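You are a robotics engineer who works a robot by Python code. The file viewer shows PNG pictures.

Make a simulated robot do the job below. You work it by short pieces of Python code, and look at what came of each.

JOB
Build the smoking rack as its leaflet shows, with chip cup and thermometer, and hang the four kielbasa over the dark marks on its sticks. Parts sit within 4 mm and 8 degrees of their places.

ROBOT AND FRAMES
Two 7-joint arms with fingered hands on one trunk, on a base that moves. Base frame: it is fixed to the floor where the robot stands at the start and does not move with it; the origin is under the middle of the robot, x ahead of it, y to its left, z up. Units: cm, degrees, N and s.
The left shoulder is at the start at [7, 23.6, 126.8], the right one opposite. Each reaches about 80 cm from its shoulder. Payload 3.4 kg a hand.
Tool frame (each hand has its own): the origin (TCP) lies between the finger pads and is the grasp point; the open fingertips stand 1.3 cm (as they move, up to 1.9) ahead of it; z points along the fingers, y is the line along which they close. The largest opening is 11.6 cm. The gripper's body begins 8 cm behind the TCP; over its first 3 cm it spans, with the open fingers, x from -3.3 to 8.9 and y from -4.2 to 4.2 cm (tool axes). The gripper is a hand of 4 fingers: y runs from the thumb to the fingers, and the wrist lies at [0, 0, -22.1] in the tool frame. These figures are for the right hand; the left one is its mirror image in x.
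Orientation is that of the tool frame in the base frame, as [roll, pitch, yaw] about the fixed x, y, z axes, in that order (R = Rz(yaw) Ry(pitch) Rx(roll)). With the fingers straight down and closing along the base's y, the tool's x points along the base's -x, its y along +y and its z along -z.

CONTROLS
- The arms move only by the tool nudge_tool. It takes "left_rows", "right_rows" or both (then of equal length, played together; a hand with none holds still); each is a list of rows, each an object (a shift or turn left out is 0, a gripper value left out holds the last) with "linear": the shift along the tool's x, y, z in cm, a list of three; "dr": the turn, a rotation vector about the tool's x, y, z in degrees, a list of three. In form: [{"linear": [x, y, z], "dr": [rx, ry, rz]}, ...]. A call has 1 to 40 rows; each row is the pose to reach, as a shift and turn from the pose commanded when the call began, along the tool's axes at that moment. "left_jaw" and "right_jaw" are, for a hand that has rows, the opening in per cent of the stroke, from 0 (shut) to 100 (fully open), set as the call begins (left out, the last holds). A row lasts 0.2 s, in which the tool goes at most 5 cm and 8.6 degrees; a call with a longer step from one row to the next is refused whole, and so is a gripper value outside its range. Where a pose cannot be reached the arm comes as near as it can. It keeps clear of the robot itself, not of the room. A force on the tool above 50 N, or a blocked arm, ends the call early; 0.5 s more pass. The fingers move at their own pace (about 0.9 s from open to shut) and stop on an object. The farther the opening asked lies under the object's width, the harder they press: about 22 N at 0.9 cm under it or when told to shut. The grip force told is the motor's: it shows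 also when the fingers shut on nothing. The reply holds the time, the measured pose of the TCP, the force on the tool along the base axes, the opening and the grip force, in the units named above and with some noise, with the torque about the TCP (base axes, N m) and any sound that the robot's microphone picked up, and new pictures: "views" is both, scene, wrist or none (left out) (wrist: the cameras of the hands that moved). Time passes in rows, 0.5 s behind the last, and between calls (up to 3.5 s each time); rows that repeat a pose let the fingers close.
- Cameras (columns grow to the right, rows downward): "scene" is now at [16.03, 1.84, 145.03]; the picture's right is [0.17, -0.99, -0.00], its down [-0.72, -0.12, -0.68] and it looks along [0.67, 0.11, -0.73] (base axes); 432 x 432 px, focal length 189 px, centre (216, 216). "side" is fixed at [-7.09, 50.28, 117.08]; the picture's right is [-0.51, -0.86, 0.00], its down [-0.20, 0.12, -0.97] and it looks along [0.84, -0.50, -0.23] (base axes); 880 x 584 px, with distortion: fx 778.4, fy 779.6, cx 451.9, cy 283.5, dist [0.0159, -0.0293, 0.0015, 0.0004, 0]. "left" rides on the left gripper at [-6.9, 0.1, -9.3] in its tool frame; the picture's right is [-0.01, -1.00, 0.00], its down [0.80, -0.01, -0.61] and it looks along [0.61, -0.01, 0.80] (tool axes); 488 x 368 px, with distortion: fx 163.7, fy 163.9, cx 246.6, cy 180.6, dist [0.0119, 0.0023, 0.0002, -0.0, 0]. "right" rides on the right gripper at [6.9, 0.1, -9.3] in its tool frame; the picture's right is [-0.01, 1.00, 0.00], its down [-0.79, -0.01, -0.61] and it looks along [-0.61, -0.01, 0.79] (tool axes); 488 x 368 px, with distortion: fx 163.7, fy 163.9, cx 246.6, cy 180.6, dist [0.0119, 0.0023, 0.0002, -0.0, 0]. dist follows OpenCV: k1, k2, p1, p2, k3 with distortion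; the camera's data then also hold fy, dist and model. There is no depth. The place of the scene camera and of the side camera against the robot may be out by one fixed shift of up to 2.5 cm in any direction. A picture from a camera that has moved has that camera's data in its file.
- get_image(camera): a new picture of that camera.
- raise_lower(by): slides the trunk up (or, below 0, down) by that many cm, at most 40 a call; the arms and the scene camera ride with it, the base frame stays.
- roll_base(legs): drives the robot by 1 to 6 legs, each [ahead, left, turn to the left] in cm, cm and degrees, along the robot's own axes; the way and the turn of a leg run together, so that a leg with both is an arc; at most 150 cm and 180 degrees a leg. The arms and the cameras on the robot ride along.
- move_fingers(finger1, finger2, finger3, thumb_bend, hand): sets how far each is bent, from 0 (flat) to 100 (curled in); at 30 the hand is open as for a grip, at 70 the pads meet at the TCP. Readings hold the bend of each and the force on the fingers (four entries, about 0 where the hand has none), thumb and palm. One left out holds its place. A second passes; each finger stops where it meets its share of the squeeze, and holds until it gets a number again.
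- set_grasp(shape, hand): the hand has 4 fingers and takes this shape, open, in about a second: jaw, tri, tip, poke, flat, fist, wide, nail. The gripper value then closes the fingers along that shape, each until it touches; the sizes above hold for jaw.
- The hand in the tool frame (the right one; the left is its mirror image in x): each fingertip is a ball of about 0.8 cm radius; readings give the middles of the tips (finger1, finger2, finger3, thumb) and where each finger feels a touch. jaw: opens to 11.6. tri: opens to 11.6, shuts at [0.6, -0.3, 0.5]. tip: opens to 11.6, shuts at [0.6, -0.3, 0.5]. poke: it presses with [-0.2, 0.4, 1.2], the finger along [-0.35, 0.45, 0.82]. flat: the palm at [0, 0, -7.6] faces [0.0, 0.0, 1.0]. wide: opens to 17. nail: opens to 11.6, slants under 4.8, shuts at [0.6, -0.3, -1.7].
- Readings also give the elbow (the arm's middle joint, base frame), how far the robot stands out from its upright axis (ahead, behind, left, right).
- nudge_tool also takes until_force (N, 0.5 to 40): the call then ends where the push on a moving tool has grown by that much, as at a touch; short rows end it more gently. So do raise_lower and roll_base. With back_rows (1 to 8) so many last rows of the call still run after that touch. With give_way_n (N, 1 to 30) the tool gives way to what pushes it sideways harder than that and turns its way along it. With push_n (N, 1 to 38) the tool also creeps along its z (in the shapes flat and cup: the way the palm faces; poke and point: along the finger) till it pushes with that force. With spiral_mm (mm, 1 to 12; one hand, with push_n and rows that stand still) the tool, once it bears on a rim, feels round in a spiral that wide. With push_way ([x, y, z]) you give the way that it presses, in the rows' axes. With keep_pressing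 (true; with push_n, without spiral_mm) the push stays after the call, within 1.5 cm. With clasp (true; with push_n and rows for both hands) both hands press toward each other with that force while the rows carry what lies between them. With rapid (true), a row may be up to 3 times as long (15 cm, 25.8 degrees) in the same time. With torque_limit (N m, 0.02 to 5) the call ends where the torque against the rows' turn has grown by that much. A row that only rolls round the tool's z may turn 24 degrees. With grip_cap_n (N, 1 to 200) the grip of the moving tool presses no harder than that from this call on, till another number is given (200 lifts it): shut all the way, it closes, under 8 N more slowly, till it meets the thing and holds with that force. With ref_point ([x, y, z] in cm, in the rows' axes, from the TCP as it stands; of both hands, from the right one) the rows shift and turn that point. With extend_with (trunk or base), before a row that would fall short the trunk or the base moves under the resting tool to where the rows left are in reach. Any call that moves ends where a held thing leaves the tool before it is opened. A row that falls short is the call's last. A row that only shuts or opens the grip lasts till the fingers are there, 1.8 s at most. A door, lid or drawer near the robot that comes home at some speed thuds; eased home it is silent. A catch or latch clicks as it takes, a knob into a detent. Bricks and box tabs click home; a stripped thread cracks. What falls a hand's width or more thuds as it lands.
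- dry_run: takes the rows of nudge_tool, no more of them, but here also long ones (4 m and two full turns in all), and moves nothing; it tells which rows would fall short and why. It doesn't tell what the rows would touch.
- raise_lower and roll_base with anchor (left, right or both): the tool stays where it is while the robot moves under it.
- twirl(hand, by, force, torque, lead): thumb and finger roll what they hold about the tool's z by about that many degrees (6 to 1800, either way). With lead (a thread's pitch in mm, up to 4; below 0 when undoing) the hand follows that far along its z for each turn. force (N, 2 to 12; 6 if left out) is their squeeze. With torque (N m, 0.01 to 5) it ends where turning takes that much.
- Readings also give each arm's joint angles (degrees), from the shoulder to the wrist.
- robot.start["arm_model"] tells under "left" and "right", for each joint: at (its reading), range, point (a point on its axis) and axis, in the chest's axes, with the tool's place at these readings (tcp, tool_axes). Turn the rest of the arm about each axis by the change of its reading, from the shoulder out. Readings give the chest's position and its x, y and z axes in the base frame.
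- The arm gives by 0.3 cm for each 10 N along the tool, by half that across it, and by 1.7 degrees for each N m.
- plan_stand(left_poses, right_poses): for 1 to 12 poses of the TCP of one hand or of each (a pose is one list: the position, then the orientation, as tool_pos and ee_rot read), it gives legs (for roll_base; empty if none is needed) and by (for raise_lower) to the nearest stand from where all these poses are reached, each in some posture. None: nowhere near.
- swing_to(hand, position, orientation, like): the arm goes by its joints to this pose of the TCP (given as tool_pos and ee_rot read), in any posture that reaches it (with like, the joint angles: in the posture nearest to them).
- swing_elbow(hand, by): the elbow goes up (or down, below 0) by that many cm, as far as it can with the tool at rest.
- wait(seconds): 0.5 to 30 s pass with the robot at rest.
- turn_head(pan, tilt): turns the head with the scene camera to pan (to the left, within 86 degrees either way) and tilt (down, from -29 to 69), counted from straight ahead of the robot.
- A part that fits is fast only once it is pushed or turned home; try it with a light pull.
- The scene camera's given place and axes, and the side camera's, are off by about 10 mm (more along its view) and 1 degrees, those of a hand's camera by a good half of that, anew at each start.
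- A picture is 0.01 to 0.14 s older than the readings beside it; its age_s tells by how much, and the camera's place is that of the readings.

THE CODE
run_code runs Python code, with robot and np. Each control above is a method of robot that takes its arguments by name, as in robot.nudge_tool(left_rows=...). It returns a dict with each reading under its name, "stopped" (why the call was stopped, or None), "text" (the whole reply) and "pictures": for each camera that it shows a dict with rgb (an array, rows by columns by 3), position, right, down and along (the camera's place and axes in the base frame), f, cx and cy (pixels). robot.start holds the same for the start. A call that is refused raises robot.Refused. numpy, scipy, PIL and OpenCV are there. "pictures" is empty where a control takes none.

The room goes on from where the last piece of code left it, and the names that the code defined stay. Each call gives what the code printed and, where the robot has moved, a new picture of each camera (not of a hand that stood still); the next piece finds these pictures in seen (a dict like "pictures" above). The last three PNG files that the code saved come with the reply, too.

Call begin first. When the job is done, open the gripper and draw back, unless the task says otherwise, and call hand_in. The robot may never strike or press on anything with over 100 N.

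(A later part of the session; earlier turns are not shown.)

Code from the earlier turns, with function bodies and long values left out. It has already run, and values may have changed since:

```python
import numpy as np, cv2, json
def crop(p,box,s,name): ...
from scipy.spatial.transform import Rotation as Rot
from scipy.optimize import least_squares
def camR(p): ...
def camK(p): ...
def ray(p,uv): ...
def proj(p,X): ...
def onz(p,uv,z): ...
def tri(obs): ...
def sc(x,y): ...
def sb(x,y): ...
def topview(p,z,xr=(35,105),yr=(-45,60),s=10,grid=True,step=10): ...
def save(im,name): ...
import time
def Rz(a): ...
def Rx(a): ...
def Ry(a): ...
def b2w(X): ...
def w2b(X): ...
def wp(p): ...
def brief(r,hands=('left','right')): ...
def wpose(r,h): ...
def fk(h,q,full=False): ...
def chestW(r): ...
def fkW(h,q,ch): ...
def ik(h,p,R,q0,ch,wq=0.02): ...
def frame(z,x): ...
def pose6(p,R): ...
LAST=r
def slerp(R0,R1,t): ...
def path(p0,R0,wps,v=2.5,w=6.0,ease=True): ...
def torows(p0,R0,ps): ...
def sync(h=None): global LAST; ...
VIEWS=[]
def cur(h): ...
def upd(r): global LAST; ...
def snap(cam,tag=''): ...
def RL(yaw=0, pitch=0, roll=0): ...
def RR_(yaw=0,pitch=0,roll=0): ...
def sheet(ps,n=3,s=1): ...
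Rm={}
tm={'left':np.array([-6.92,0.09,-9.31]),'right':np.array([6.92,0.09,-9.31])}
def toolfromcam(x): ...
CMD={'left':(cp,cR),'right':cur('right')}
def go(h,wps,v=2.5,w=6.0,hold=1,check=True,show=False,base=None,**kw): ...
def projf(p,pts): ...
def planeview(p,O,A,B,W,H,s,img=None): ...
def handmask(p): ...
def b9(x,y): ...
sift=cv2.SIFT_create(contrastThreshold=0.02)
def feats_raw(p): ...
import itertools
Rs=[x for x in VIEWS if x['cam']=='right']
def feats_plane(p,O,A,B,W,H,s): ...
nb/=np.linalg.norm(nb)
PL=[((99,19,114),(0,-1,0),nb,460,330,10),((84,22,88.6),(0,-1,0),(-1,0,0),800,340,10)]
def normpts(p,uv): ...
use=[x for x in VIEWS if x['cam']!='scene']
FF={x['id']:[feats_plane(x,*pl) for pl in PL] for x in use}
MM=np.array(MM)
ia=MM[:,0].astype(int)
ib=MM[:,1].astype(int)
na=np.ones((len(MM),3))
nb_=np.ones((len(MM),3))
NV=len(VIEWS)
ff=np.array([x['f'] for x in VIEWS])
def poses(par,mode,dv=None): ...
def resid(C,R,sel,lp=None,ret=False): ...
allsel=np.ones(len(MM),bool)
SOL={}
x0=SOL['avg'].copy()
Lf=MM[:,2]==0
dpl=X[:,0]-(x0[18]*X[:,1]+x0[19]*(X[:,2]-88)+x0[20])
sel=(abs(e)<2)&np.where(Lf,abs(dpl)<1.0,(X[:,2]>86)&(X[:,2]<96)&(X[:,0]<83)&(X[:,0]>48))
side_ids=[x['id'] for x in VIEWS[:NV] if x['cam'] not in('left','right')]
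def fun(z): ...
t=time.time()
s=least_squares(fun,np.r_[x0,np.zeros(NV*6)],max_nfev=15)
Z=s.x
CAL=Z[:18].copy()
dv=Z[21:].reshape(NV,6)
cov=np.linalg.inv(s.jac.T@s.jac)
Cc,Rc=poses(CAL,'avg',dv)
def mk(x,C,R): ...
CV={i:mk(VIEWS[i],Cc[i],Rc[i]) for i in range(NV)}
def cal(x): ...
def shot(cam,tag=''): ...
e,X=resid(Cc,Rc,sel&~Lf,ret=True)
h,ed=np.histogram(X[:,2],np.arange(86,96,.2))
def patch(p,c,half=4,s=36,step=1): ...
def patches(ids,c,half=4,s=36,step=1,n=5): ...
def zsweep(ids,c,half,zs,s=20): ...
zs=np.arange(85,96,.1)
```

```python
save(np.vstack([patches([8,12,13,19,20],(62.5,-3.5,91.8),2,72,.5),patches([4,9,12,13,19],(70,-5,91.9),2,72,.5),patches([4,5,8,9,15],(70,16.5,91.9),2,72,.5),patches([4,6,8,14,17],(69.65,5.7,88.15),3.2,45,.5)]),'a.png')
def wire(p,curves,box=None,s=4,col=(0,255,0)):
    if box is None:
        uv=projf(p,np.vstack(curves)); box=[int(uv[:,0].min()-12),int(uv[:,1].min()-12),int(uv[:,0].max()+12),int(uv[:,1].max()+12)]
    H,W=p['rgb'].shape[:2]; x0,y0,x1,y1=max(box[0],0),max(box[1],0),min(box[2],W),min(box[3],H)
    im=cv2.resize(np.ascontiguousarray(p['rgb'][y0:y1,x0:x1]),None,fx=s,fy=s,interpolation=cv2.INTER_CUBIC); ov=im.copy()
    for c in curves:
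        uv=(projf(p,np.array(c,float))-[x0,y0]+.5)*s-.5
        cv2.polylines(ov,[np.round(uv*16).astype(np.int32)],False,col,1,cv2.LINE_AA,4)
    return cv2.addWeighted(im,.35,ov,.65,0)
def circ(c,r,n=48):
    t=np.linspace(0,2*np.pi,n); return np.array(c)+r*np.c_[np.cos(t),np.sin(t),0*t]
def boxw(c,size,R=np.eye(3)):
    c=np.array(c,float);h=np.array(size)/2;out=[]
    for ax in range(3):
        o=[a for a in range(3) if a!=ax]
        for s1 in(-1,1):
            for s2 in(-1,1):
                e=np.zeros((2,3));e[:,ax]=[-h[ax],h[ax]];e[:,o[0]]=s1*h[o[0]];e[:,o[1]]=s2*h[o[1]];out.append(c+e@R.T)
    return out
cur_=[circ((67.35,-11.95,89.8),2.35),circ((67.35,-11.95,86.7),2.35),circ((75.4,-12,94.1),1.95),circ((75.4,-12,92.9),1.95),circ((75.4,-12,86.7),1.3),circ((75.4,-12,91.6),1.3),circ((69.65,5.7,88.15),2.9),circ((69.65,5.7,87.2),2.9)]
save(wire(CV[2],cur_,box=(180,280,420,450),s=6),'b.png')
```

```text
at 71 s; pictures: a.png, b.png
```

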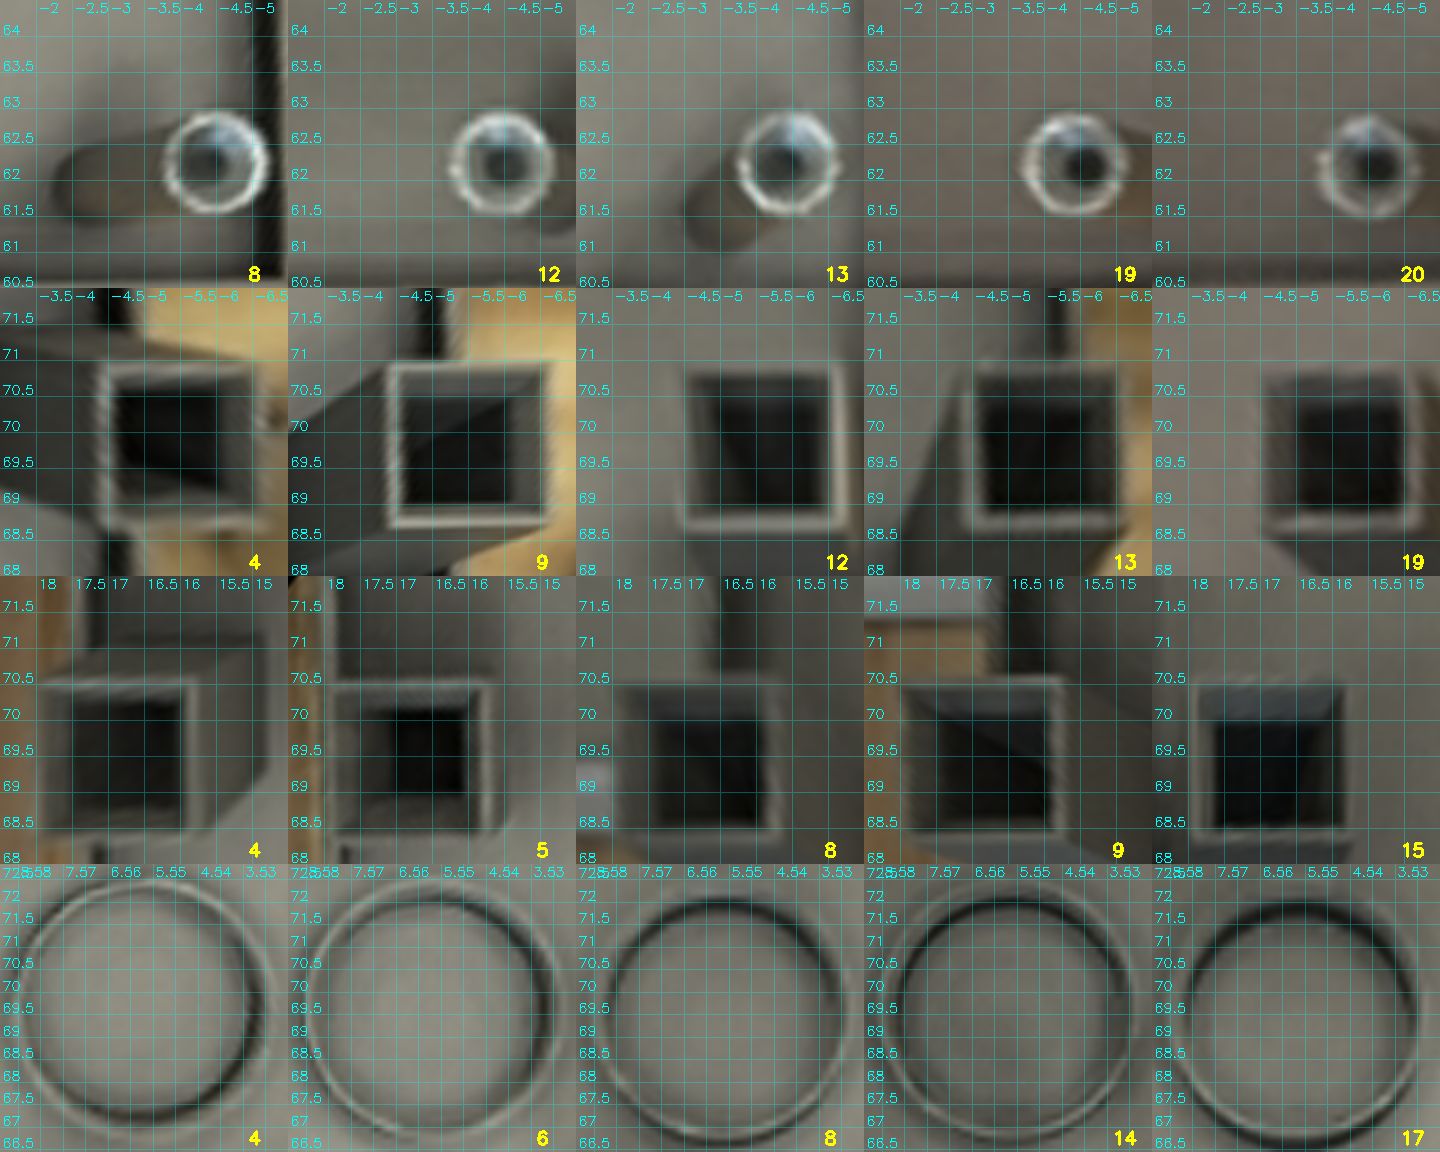

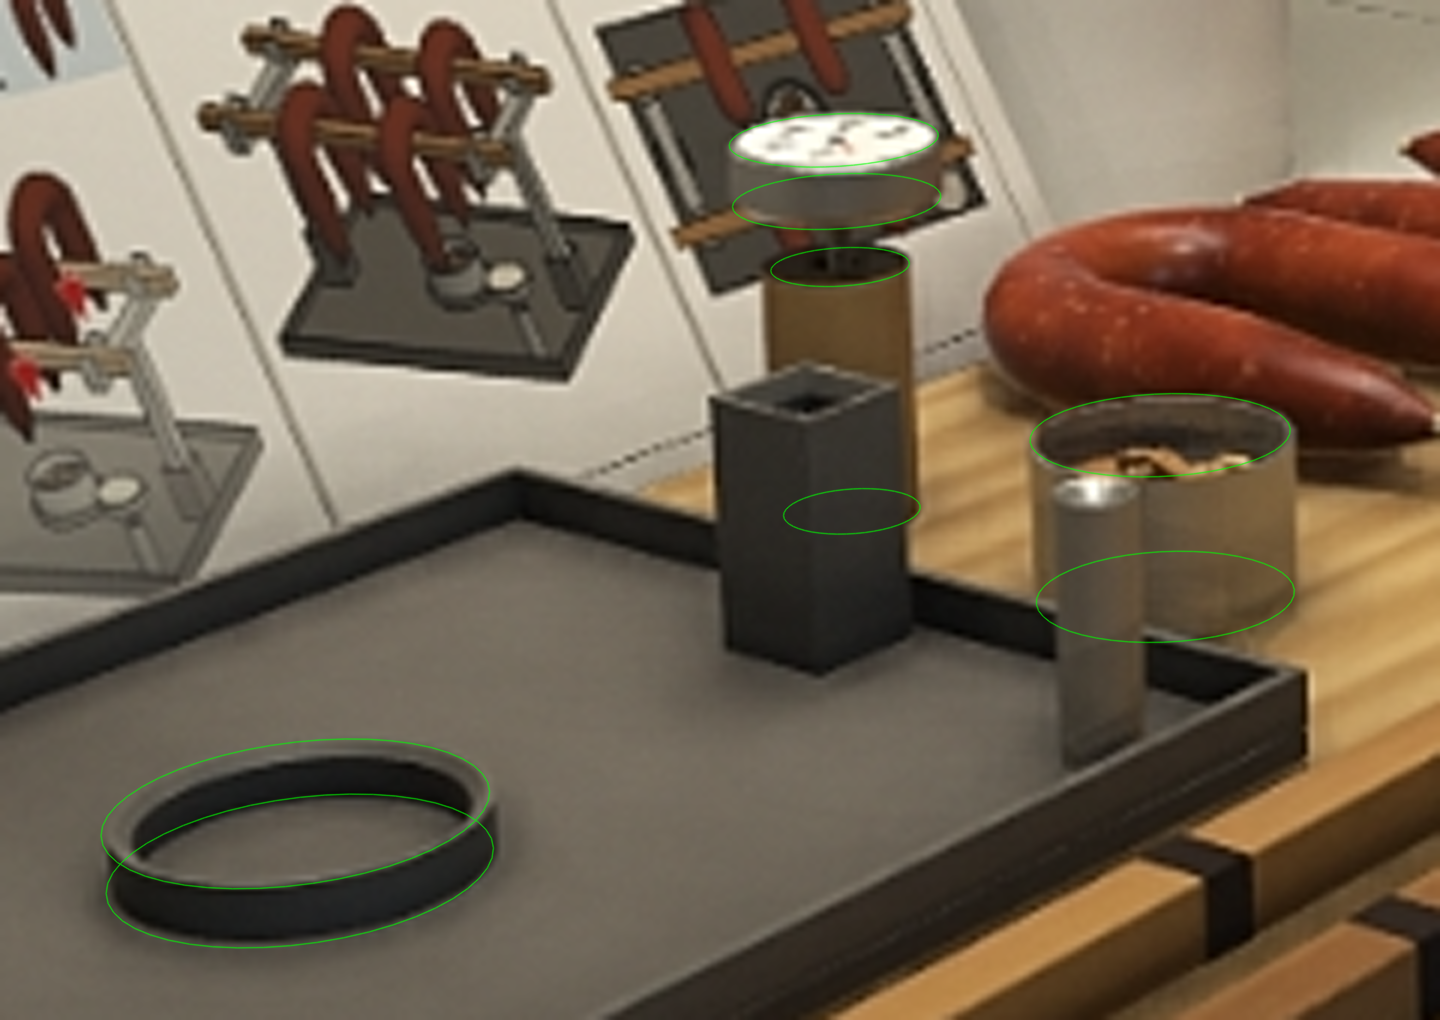

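```python
r=go('right',[((64,-30,110),RR_(180)),((58,-30,114),RR_(110))])
r=go('left',[((60,12,104),RL(-38))])
ims=[]
for jaw in (100,70,55,40,25,10):
    r=go('left',[(None,None)],hold=4,jaw=jaw); print(jaw,r['left_width'],r['left_bend'],r['left_fingertips'])
    x=shot('side'); p,R=cur('left')
    im,_=planeview(x,p+R@np.array([-1.9,-9,-12]),R[:,1],R[:,2],450,375,25)
    for k in range(19): cv2.line(im,(k*25,0),(k*25,375),(0,255,255) if k!=9 else (255,0,0),1) if k%2==1 else None
    for k in range(15): cv2.line(im,(0,k*25),(450,k*25),(0,255,255) if k!=12 else (255,0,0),1) if k%2==0 else None
    ims.append(im)
save(np.vstack([np.hstack(ims[:3]),np.hstack(ims[3:])]),'a.png')
```

```text
100 11.58 [30.0, 30.0, 30.0, 30.0] [[-1.87, 6.56, 0.45], [1.91, 6.65, 0.48], [1.95, -6.57, 0.54], [-1.92, -6.61, 0.47]]
70 8.05 [42.0, 42.0, 42.0, 42.0] [[-1.93, 4.83, 0.46], [1.92, 4.8, 0.52], [1.91, -4.81, 0.49], [-1.95, -4.91, 0.48]]
55 6.32 [48.0, 48.0, 48.0, 48.0] [[-1.89, 4.05, 0.43], [1.88, 4.03, 0.38], [1.89, -3.98, 0.39], [-1.81, -3.98, 0.54]]
40 4.61 [54.0, 54.0, 54.0, 54.0] [[-1.96, 3.16, 0.51], [1.84, 3.06, 0.44], [1.92, -3.03, 0.56], [-1.9, -3.13, 0.51]]
25 2.83 [60.0, 60.0, 60.0, 60.0] [[-1.87, 2.13, 0.45], [1.96, 2.24, 0.53], [1.9, -2.22, 0.44], [-1.91, -2.19, 0.39]]
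10 1.18 [66.0, 66.0, 66.0, 66.0] [[-1.88, 1.46, 0.48], [1.94, 1.31, 0.35], [1.84, -1.35, 0.41], [-1.84, -1.44, 0.51]]
at 88 s; pictures: scene, right, left, side, a.png
```

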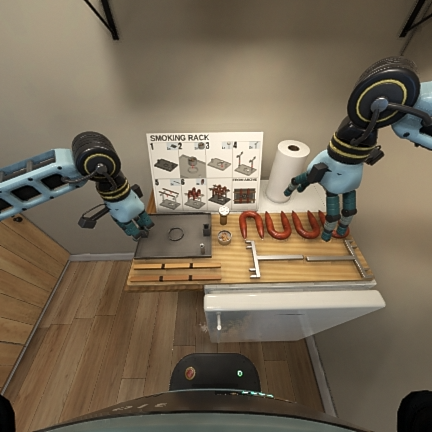

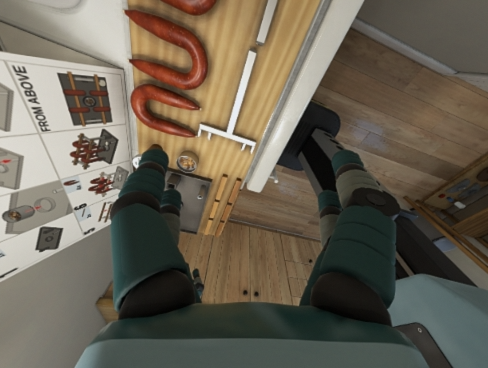

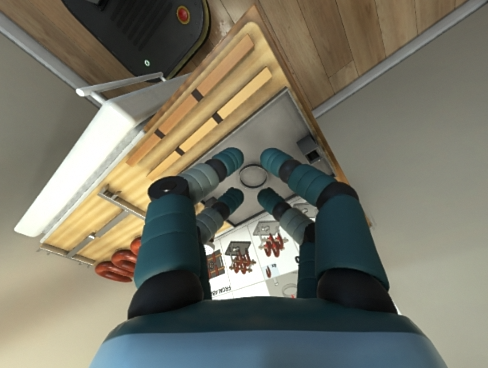

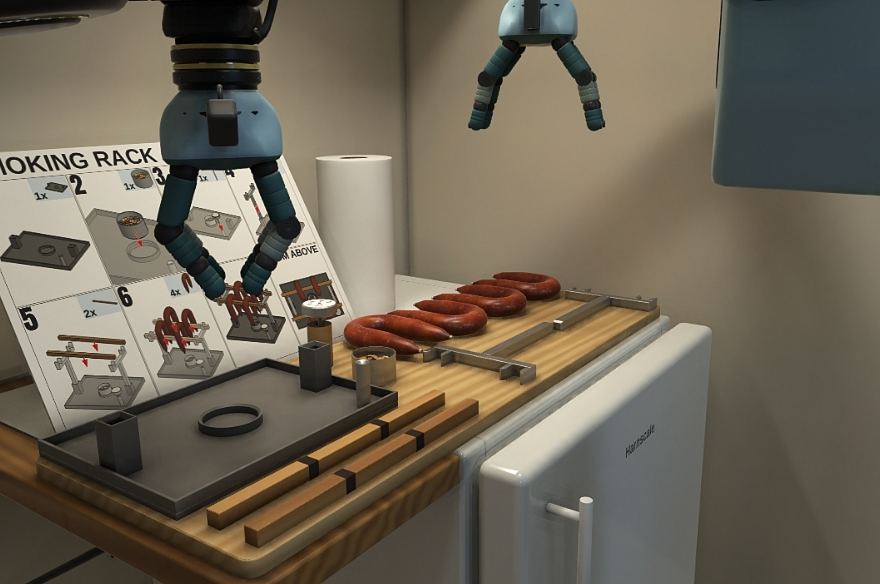

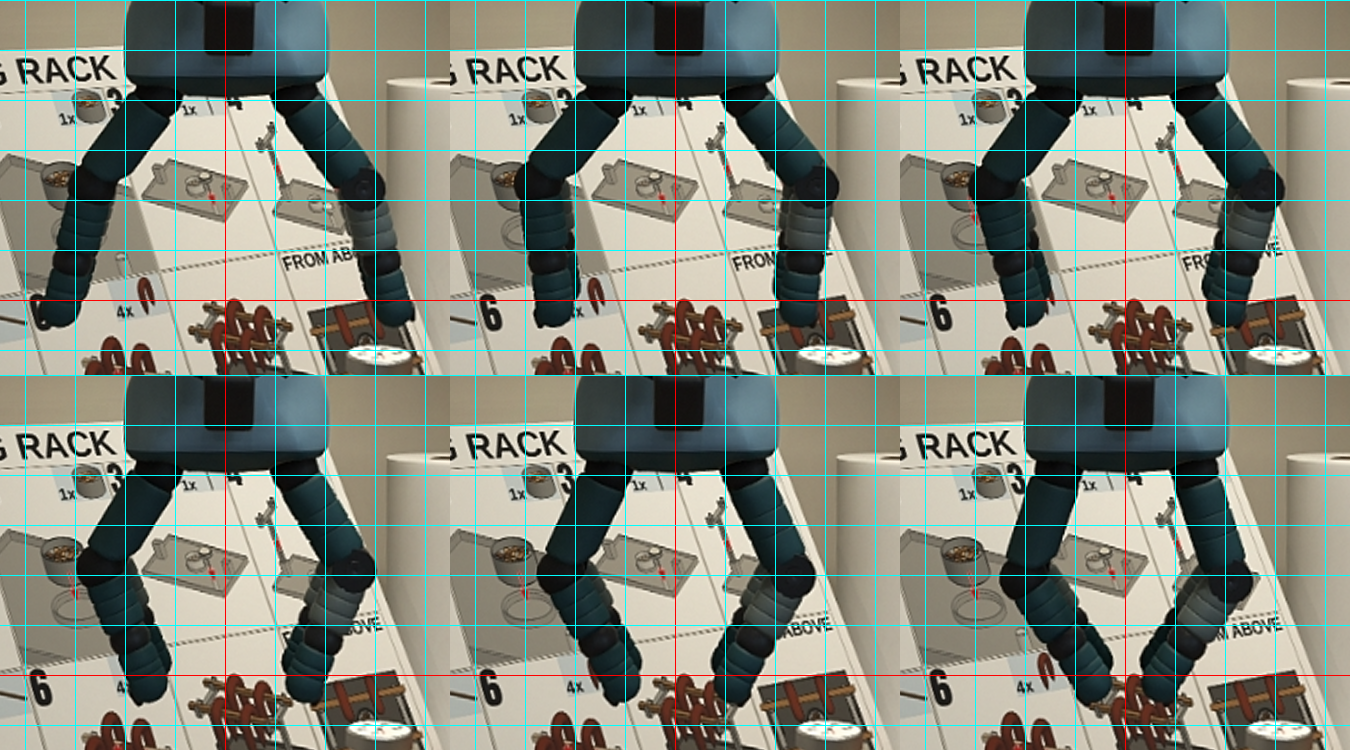

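```python
ZB=86.7
CUP=np.array([67.35,-11.95]);RING=np.array([69.63,5.68]);TUBE=np.array([62.22,-4.48]);THERM=np.array([75.4,-12.0])
SOCKR=np.array([69.82,-5.55]);SOCKL=np.array([69.45,16.9])
def P3(xy,z): return np.array([xy[0],xy[1],z],float)
def est(h):
    x=shot(h); return x['tp'],x['tR'],x
def settle(h,p,R,tol=0.08,n=3,**kw):
    p=np.array(p,float)
    for i in range(n):
        tp,tR,x=est(h); e=p-tp; er=np.degrees(Rot.from_matrix(R@tR.T).as_rotvec())
        if np.linalg.norm(e)<tol*1.5 and np.linalg.norm(er)<.35: break
        if np.linalg.norm(e)>1: print('large error',e);break
        go(h,[(CMD[h][0]+e*.8,Rot.from_rotvec(np.radians(er*.8)).as_matrix()@CMD[h][1])],check=False,**kw)
    else:
        tp,tR,x=est(h); e=p-tp; er=np.degrees(Rot.from_matrix(R@tR.T).as_rotvec())
    print('settled err',e,er); return x
Rc_=RL(-130)
go('left',[((64,0,103),RL(-90)),(P3(CUP,100),Rc_)],jaw=46)
go('left',[(P3(CUP,96),Rc_)],v=1.5)
x=settle('left',P3(CUP,96),Rc_); brief(LAST,('left',))
save(wire(x,[circ(P3(CUP,89.8),2.38),circ(P3(THERM,94.1),1.95),circ(P3(TUBE,91.8),.7)],box=(100,20,400,300),s=4),'a.png')
```

```text
settled err [-0.019  0.002  0.061] [-0.244 -0.01   0.01 ]
stopped: None t 94.3 base [18.14, -0.65, 24.3] W [16.307 -7.972] chestz 127.08
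  left pos [ 67.364 -11.997  95.9  ] x [-0.643 -0.766 -0.002] z [-0.     0.002 -1.   ] F [0.081 0.183 0.5  ] M [ 0.018 -0.008  0.03 ] w 5.28 g 0.1
     elbow [ 50.096  13.239 121.04 ] q [76.9, 1.5, -87.3, 62.8, -103.0, 86.1, 21.5]
   left joints allow a turn about the tool's z of : [190.0, -150.0]
at 94 s; pictures: scene, left, side, a.png
```

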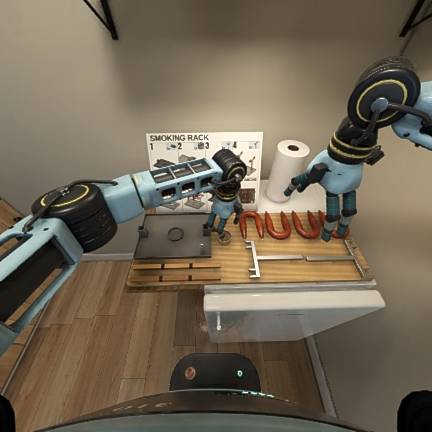

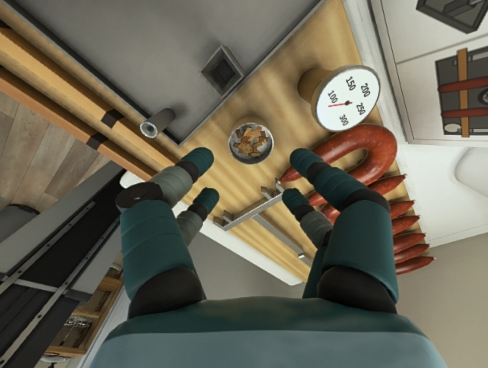

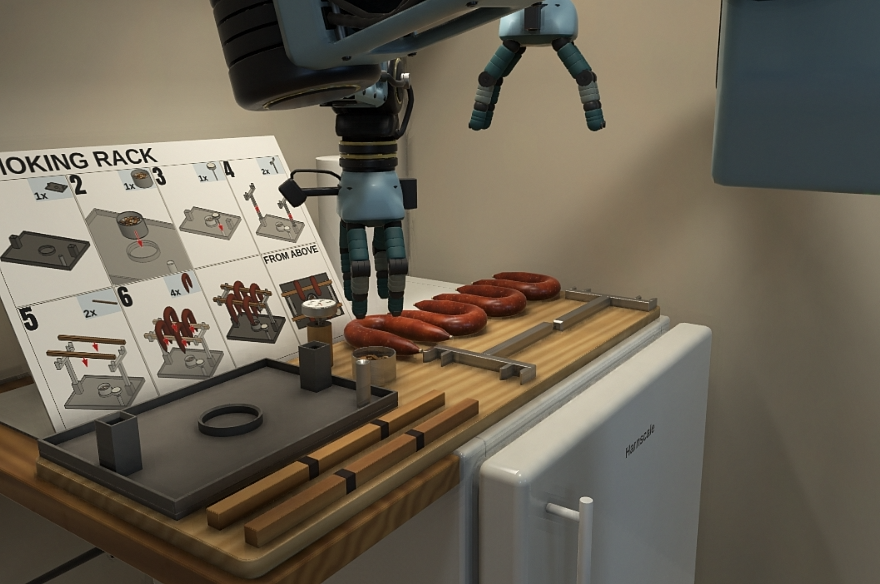

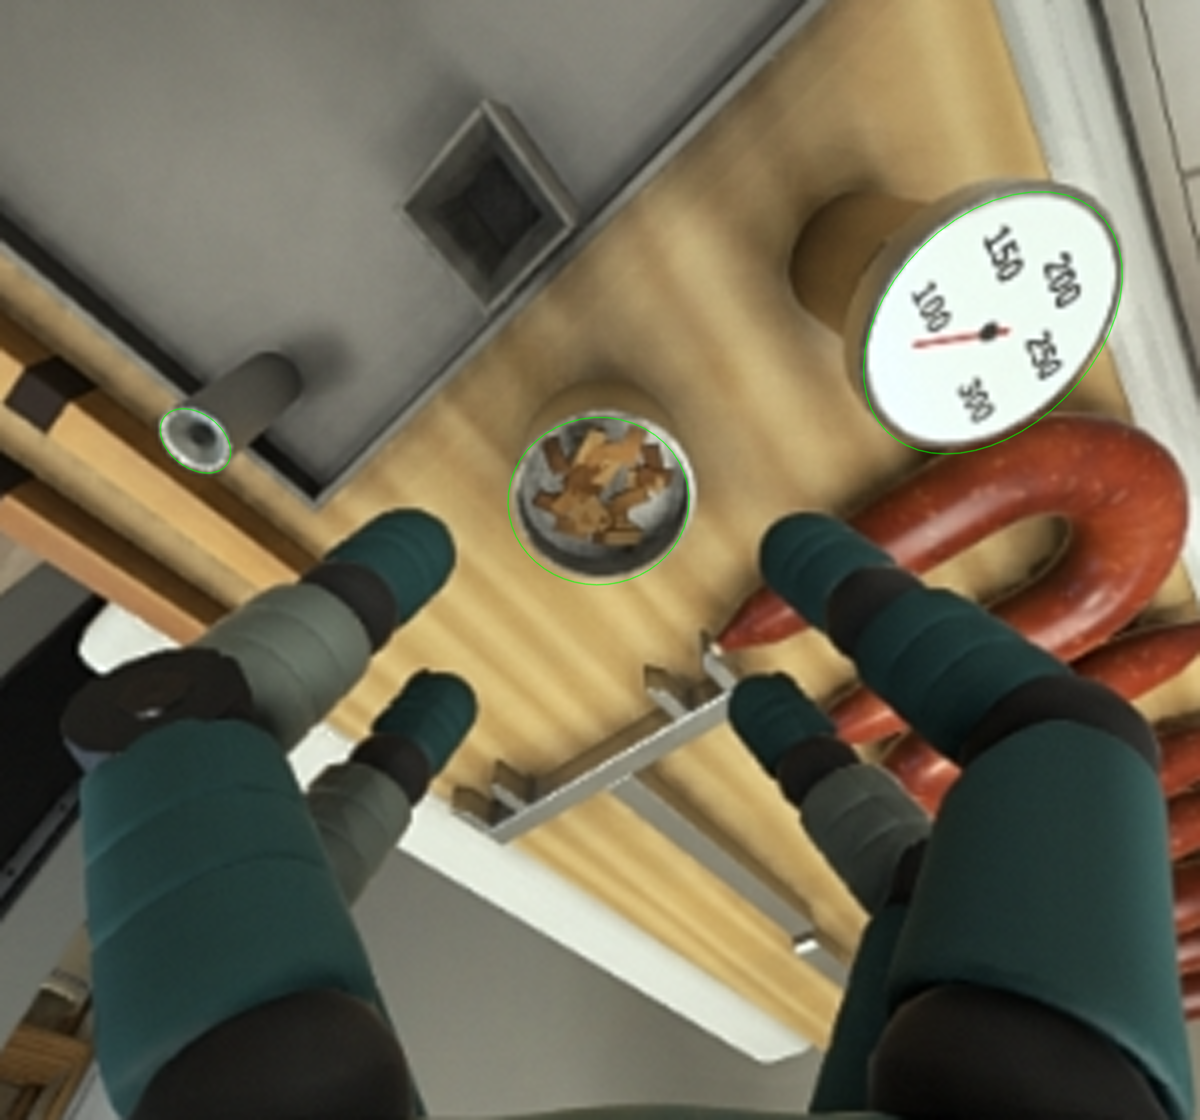

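```python
xc=x
save(np.vstack([patches([12,19,21,xc,14],(66,-9.5,88.3),3,48,1),patches([12,19,21,xc,8],(67.35,-11.95,89.85),3,48,1)]),'a.png')
FT=np.array([[0,.8,3.75,-3.75],[10,1.4,4.1,-3.8],[25,2.2,4.6,-3.95],[40,3.1,5.0,-4.2],[55,4.0,5.4,-4.45],[70,4.85,5.5,-4.5],[100,6.6,5.5,-4.5]])
def spheres(h,p,R,jaw):
    ty,ky,kz=[np.interp(jaw,FT[:,0],FT[:,i]) for i in (1,2,3)]
    S=[]
    for sx in(-1.9,1.9):
        for sy in(-1,1):
            a=np.array([sx,sy*ty,.5,.8]);b=np.array([sx,sy*ky,kz,1.1]);c=np.array([sx,sy*2.6,-8.3,1.1])
            for t in np.linspace(0,1,8): S.append(a+(b-a)*t)
            for t in np.linspace(0,1,6)[1:]: S.append(b+(c-b)*t)
    sg=1 if h=='right' else -1
    for yy in(-1.4,0,1.4):
        for zz in(-10.8,-13): S.append([0,yy,zz,3.3])
    for zz in(-16,-19,-22): S.append([0,0,zz,3.2 if zz>-20 else 4.5])
    S+= [[sg*7.5,0,-10.3,2.0],[sg*5,0,-11,1.5],[sg*6,0,-13,1.0],[-sg*3.6,0,-11,1.5]]
    S=np.array(S,float); return np.c_[S[:,:3]@R.T+p,S[:,3]]
def dbox(S,lo,hi):
    d=np.maximum(np.maximum(np.array(lo)-S[:,:3],S[:,:3]-np.array(hi)),0); return (np.linalg.norm(d,axis=1)-S[:,3]).min()
def dcyl(S,c,r,z0,z1):
    a=np.maximum(np.linalg.norm(S[:,:2]-c,axis=1)-r,0);b=np.maximum(np.maximum(z0-S[:,2],S[:,2]-z1),0); return (np.hypot(a,b)-S[:,3]).min()
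for yaw in(-130,-135,-140):
    for jaw in(40,43):
        S=spheres('left',P3(CUP,89.55),RL(yaw),jaw)
        print(yaw,jaw,np.round([dcyl(S,THERM,2.05,92.8,99),dbox(S,(60,-7.6,86),(79,18,88.3)),dbox(S,(68.6,-6.75,86),(71,-4.4,91.9)),dcyl(S,TUBE,.75,86,91.8),dcyl(S,CUP,2.42,86,89.9)],2))
```

```text
-130 40 [0.3  0.37 2.17 2.47 0.42]
-130 43 [0.27 0.29 2.22 2.4  0.57]
-135 40 [0.68 0.31 1.88 2.61 0.42]
-135 43 [0.66 0.22 1.91 2.54 0.57]
-140 40 [1.09 0.26 1.56 2.82 0.42]
-140 43 [1.09 0.17 1.58 2.75 0.57]
at 94 s; pictures: a.png
```

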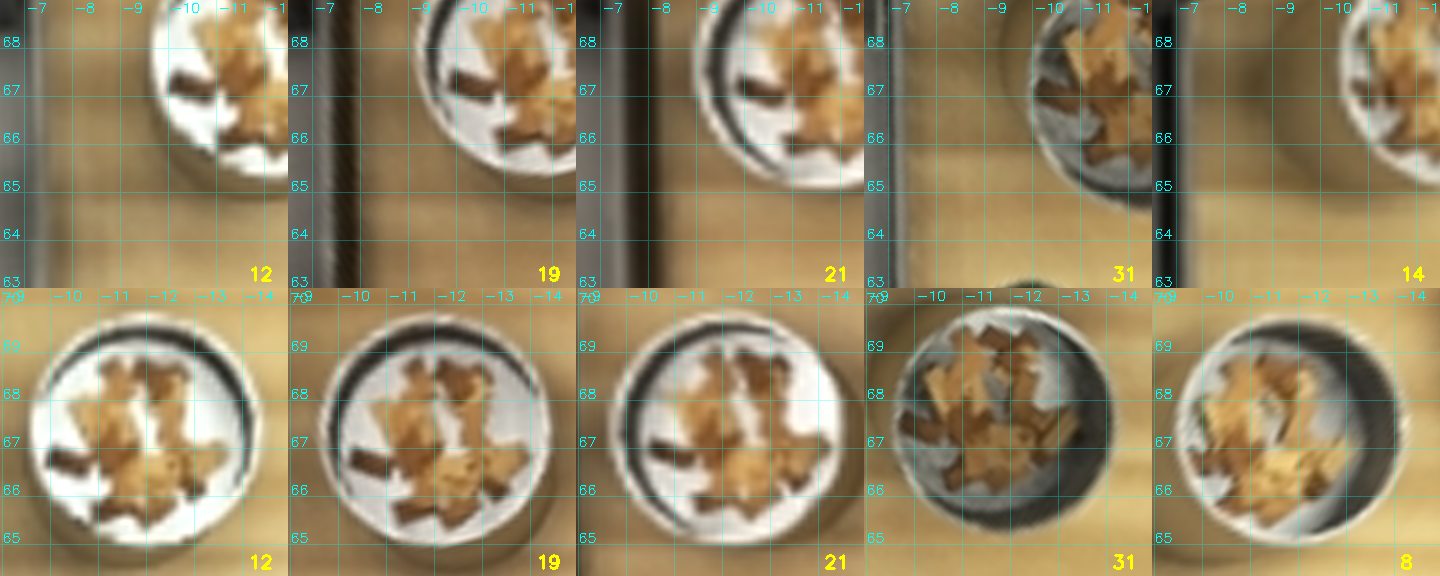

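```python
CUP=np.array([67.42,-11.95]);Rc_=RL(-137)
go('left',[(P3(CUP,92),Rc_)],v=1.2,jaw=42)
x=settle('left',P3(CUP,92),Rc_)
r=go('left',[(CMD['left'][0]+[0,0,-2.6],None)],v=.5,until_force=3,show=True)
if not r['stopped']:
    r=go('left',[(None,None)],hold=7,jaw=15,grip_cap_n=8,show=True); print(r['left_finger forces'],r['left_fingertips'])
```

```text
settled err [-0.045  0.074 -0.036] [ 0.111 -0.031  0.092]
stopped: None t 98.2 base [18.14, -0.65, 24.3] W [16.307 -7.972] chestz 127.08
  left pos [ 67.385 -12.148  89.31 ] x [-0.733 -0.681  0.002] z [-0.    -0.002 -1.   ] F [-0.406  0.071  0.2  ] M [ 0.    0.   -0.02] w 4.86 g 0.0
     elbow [ 49.217  11.879 118.36 ] q [71.2, -1.3, -90.9, 55.3, -105.3, 78.8, 11.3]
   left joints allow a turn about the tool's z of : [180.0, -160.0]
stopped: None t 100.3 base [18.14, -0.65, 24.3] W [16.307 -7.972] chestz 127.08
  left pos [ 67.412 -12.16   89.28 ] x [-0.733 -0.681  0.002] z [-0.    -0.002 -1.   ] F [ 0.213 -0.751 -0.7  ] M [ 0.017  0.014 -0.04 ] w 3.14 g 7.7
     elbow [ 49.188  11.716 118.18 ] q [71.2, -1.4, -90.9, 55.2, -105.3, 78.8, 11.2]
   left_mean force : [-0.03, 0.03, -0.06]
   left_touch : [[-1.46, 1.79, 0.37], [1.5, 1.87, 0.5], [1.59, -1.78, 0.46], [-1.54, -1.73, 0.49]]
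   right_mean force : [-0.1, -0.09, 0.03]
   left joints allow a turn about the tool's z of : [180.0, -160.0]
[6.4, 6.1, 6.7, 0.0, 5.6, 0.0] [[-1.89, 2.22, 0.43], [1.95, 2.35, 0.4], [1.88, -2.26, 0.45], [-1.86, -2.14, 0.48]]
at 100 s; pictures: scene, left, side
```

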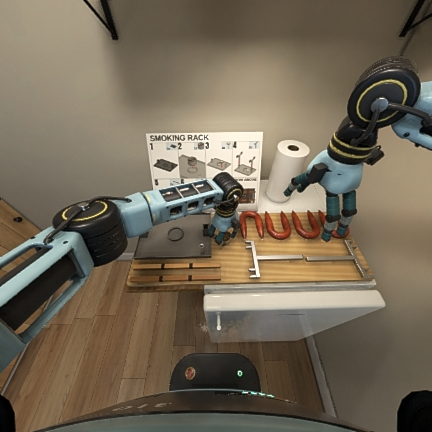

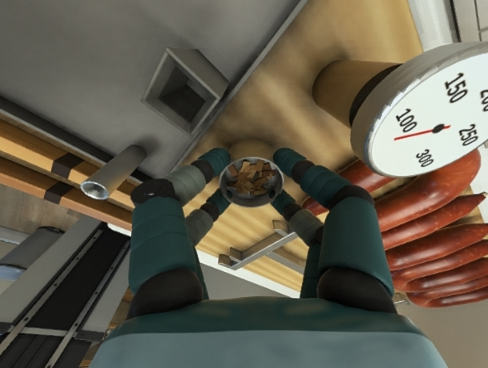

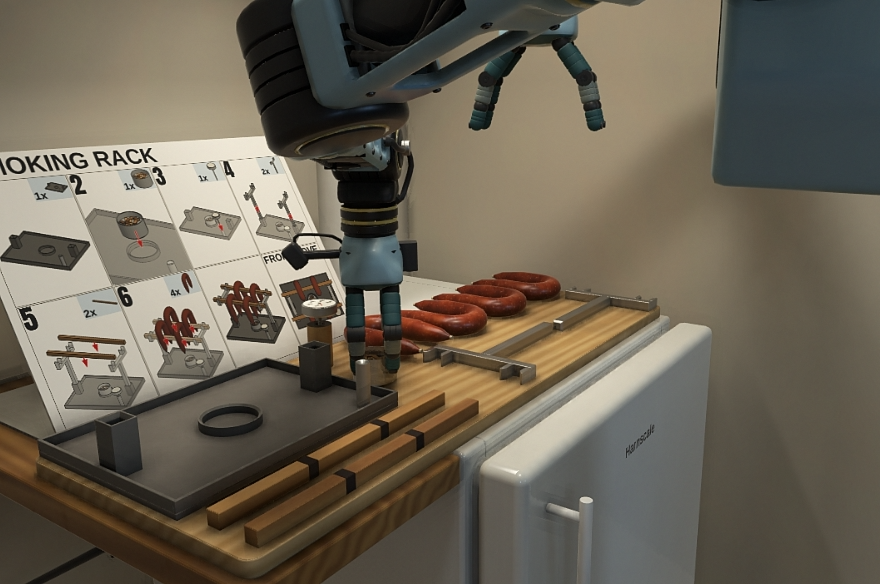

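```python
go('left',[(CMD['left'][0]+[0,0,2],None)],v=.7,hold=0)
go('left',[(P3(CUP,98),None)],v=1.5,hold=0)
go('left',[(P3(RING,98),None),(P3(RING,92),None)],v=1.8)
x=settle('left',P3(RING,91.6),Rc_); brief(LAST,('left',))
tp=x['tp']
cs=[circ(tp+[0,0,.42],2.38),circ(tp+[0,0,-2.6],2.38),circ(P3(RING,88.1),2.9)]
save(wire(x,cs,box=(170,100,330,240),s=6),'a.png');save(wire(shot('side'),cs,box=(160,320,300,450),s=6),'b.png')
```

```text
settled err [-0.144 -0.059 -0.037] [0.053 0.084 0.074]
stopped: None t 108.8 base [18.14, -0.65, 24.3] W [16.307 -7.972] chestz 127.04
  left pos [69.717  5.729 91.62 ] x [-0.733 -0.681  0.   ] z [ 0.002 -0.003 -1.   ] F [-0.061  0.355 -0.8  ] M [-0.045 -0.002  0.03 ] w 3.16 g 7.8
     elbow [ 47.52   26.065 119.85 ] q [72.8, 29.2, -88.2, 76.8, -103.3, 80.0, 1.6]
   left_touch : [[-1.53, 1.82, 0.38], [1.49, 1.65, 0.55], [1.59, -1.77, 0.37], [-1.51, -1.82, 0.44]]
   left joints allow a turn about the tool's z of : [170.0, -170.0]
at 109 s; pictures: scene, left, side, a.png, b.png
```

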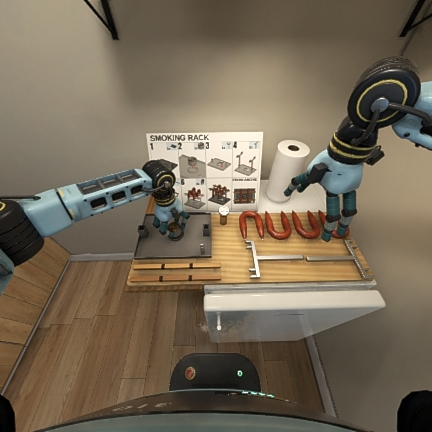

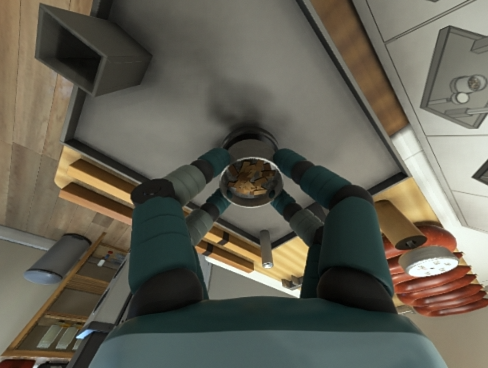

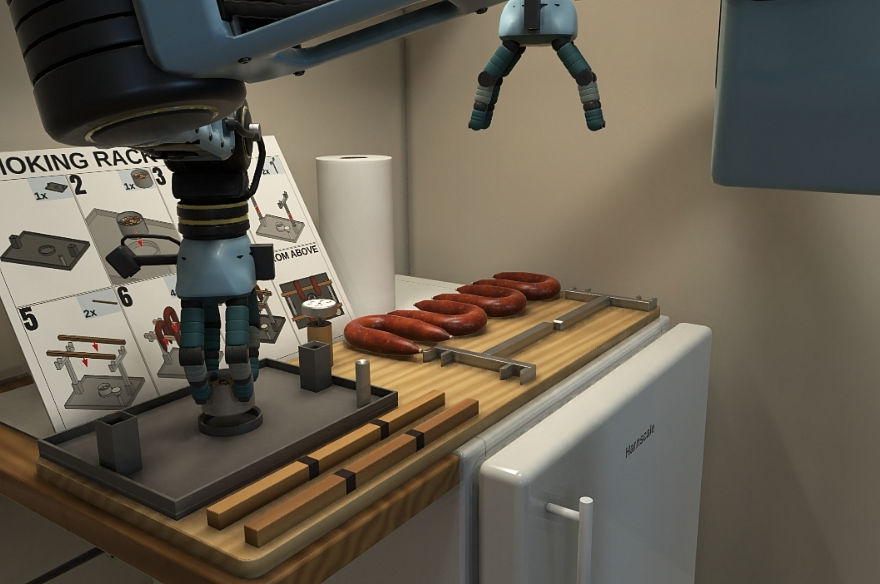

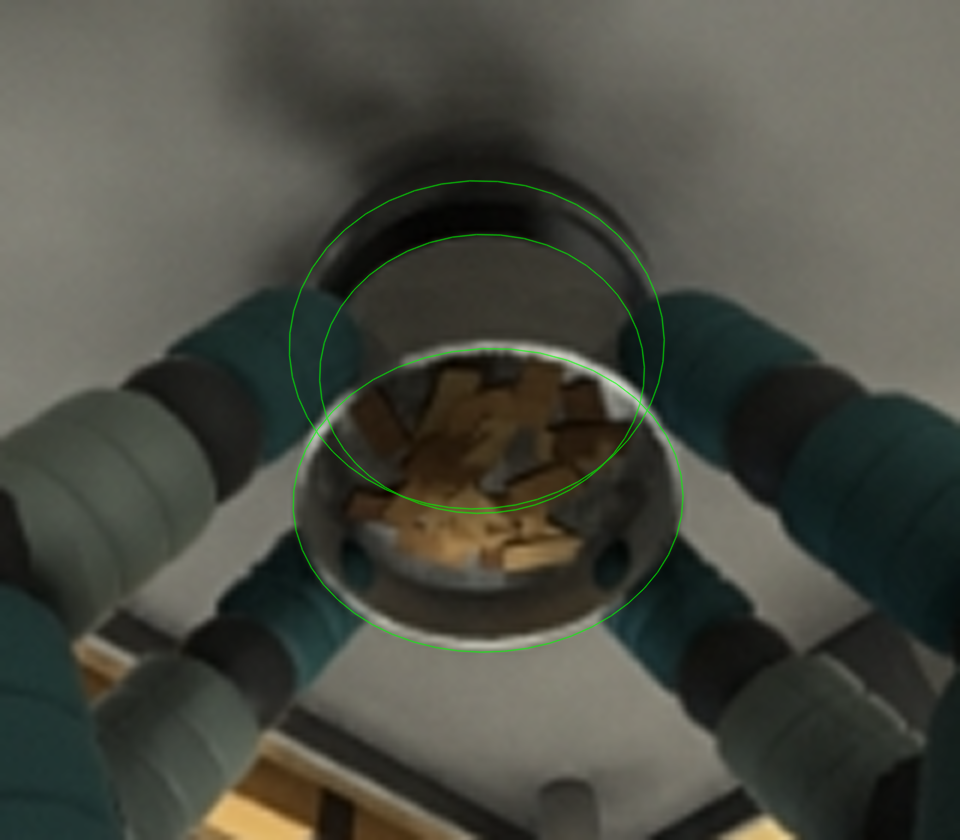

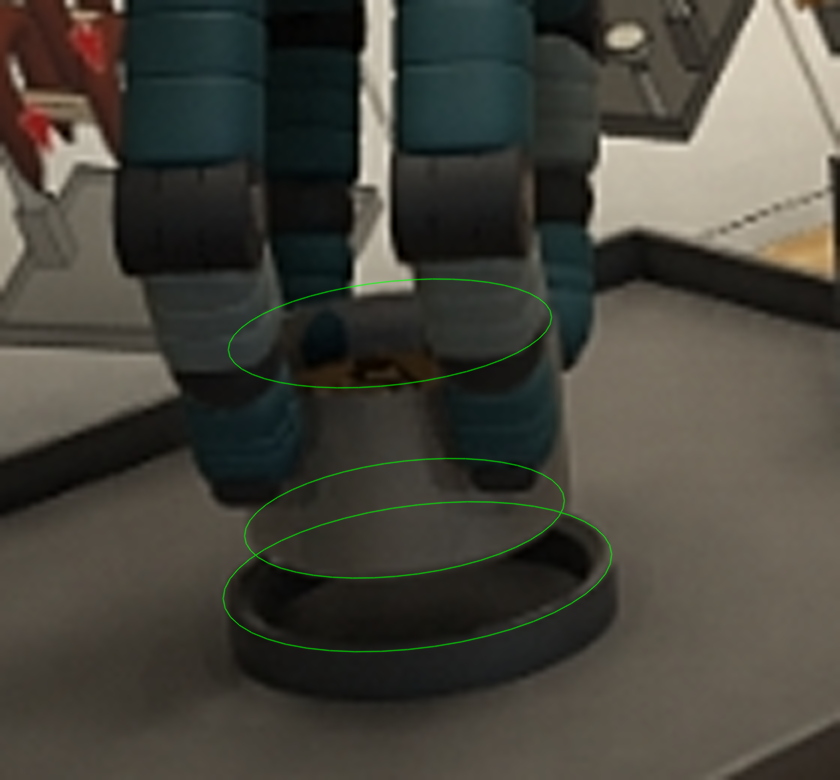

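```python
r=go('left',[(CMD['left'][0]+[-0.08,-0.04,-2.2],None)],v=.2,until_force=2.5,show=True)
save(wire(shot('side'),[circ(P3(RING,88.1),2.9)],box=(160,320,300,450),s=6),'b.png')
```

```text
stopped: stopped in row 11 (left hand): the force on the tool changed by as much as was asked; the commanded pose now lies on the row's line, as far along as the tool got t 111.5 base [18.14, -0.65, 24.3] W [16.307 -7.972] chestz 127.03
  left pos [69.659  5.744 90.03 ] x [-0.733 -0.681  0.   ] z [ 0.004 -0.004 -1.   ] F [-1.208 -0.009  0.2  ] M [-0.031  0.003 -0.02 ] w 3.16 g 7.8
     elbow [ 47.615  26.034 119.18 ] q [71.4, 28.5, -88.8, 75.3, -104.2, 78.2, 1.1]
   left_touch : [[-1.53, 1.78, 0.41], [1.49, 1.85, 0.47], [1.55, -1.77, 0.48], [-1.46, -1.7, 0.5]]
   left joints allow a turn about the tool's z of : [170.0, -170.0]
   stopped in row 11 (left hand) : the force on the tool changed by as much as was asked; the commanded pose now lies on the row's line, as far along as the tool got
at 112 s; pictures: scene, left, side, b.png
```

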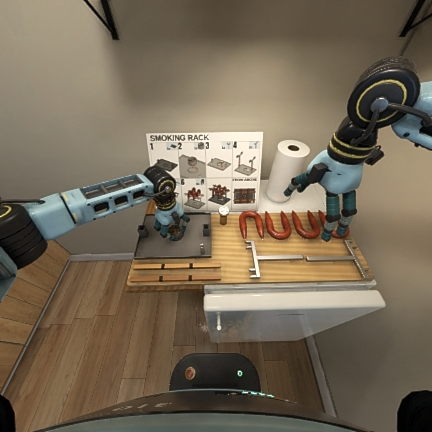

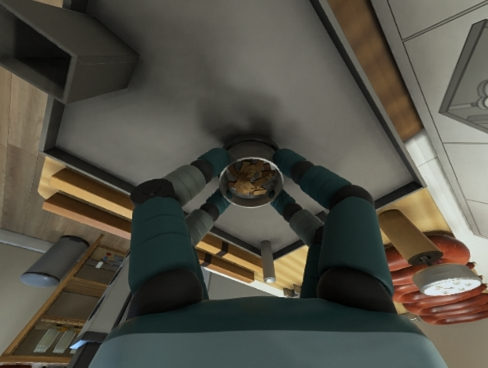

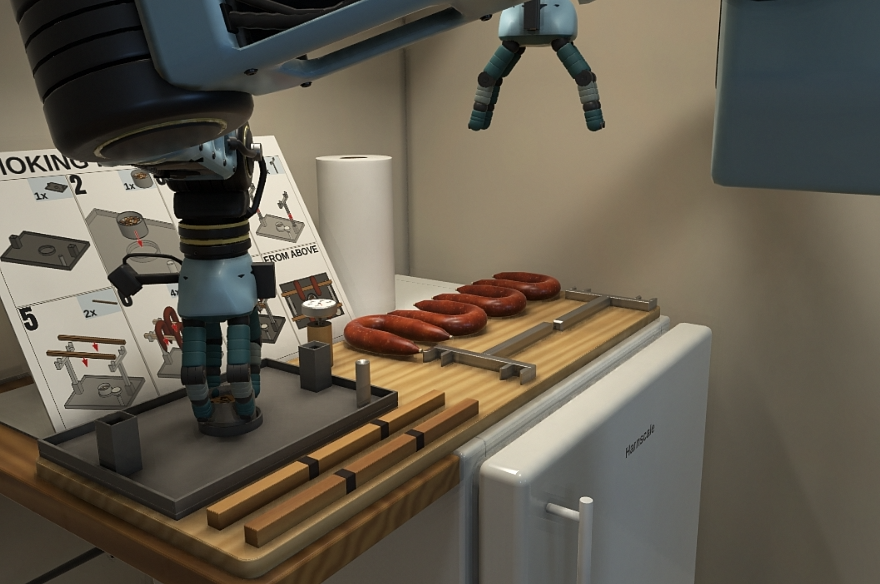

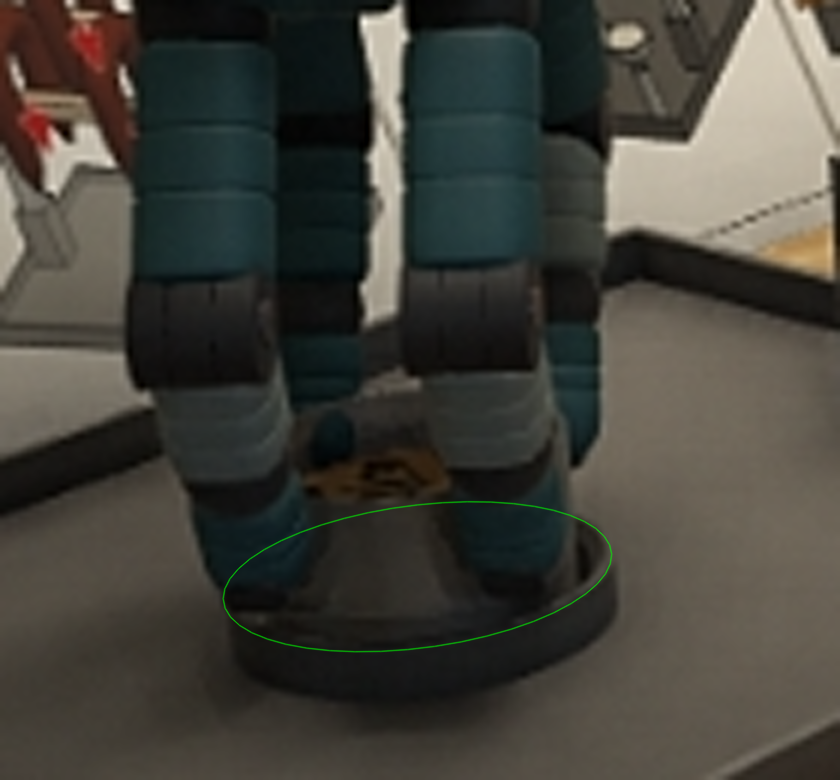

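```python
go('left',[(None,None)],hold=4,jaw=45)
go('left',[(CMD['left'][0]+[0,0,4],None)],v=1,hold=0)
go('left',[((68,8,102),None),((62,16,104),RL(-90))])
x=shot('left')
Rt=RR_(0)
go('right',[((66,-22,108),RR_(50)),(P3(THERM,102),Rt)],jaw=38)
go('right',[(P3(THERM,97.5),Rt)],v=1.2)
x=settle('right',P3(THERM,97.5),Rt); brief(LAST,('right',))
cs=[circ(P3(THERM,94.1),1.95),circ(P3(RING,90.35),2.38),circ(P3(TUBE,91.8),.7)]
save(wire(x,cs,box=(170,0,488,240),s=4),'a.png');save(wire(shot('side'),cs,box=(180,250,420,450),s=5),'b.png')
```

```text
settled err [ 0.072 -0.029 -0.021] [-0.092 -0.306  0.09 ]
stopped: None t 126.6 base [18.14, -0.65, 24.3] W [16.307 -7.972] chestz 126.96
  right pos [ 75.308 -11.932  97.58 ] x [-1.     0.002  0.005] z [-0.005  0.002 -1.   ] F [ 0.01  -0.223  0.   ] M [-0.022 -0.001 -0.02 ] w 4.46 g 0.1
     elbow [ 50.601 -29.808 124.1  ] q [84.0, 1.4, -94.7, 42.0, -90.2, 82.3, 130.9]
   right joints allow a turn about the tool's z of : [40.0, -300.0]
at 127 s; pictures: scene, right, left, side, a.png, b.png
```

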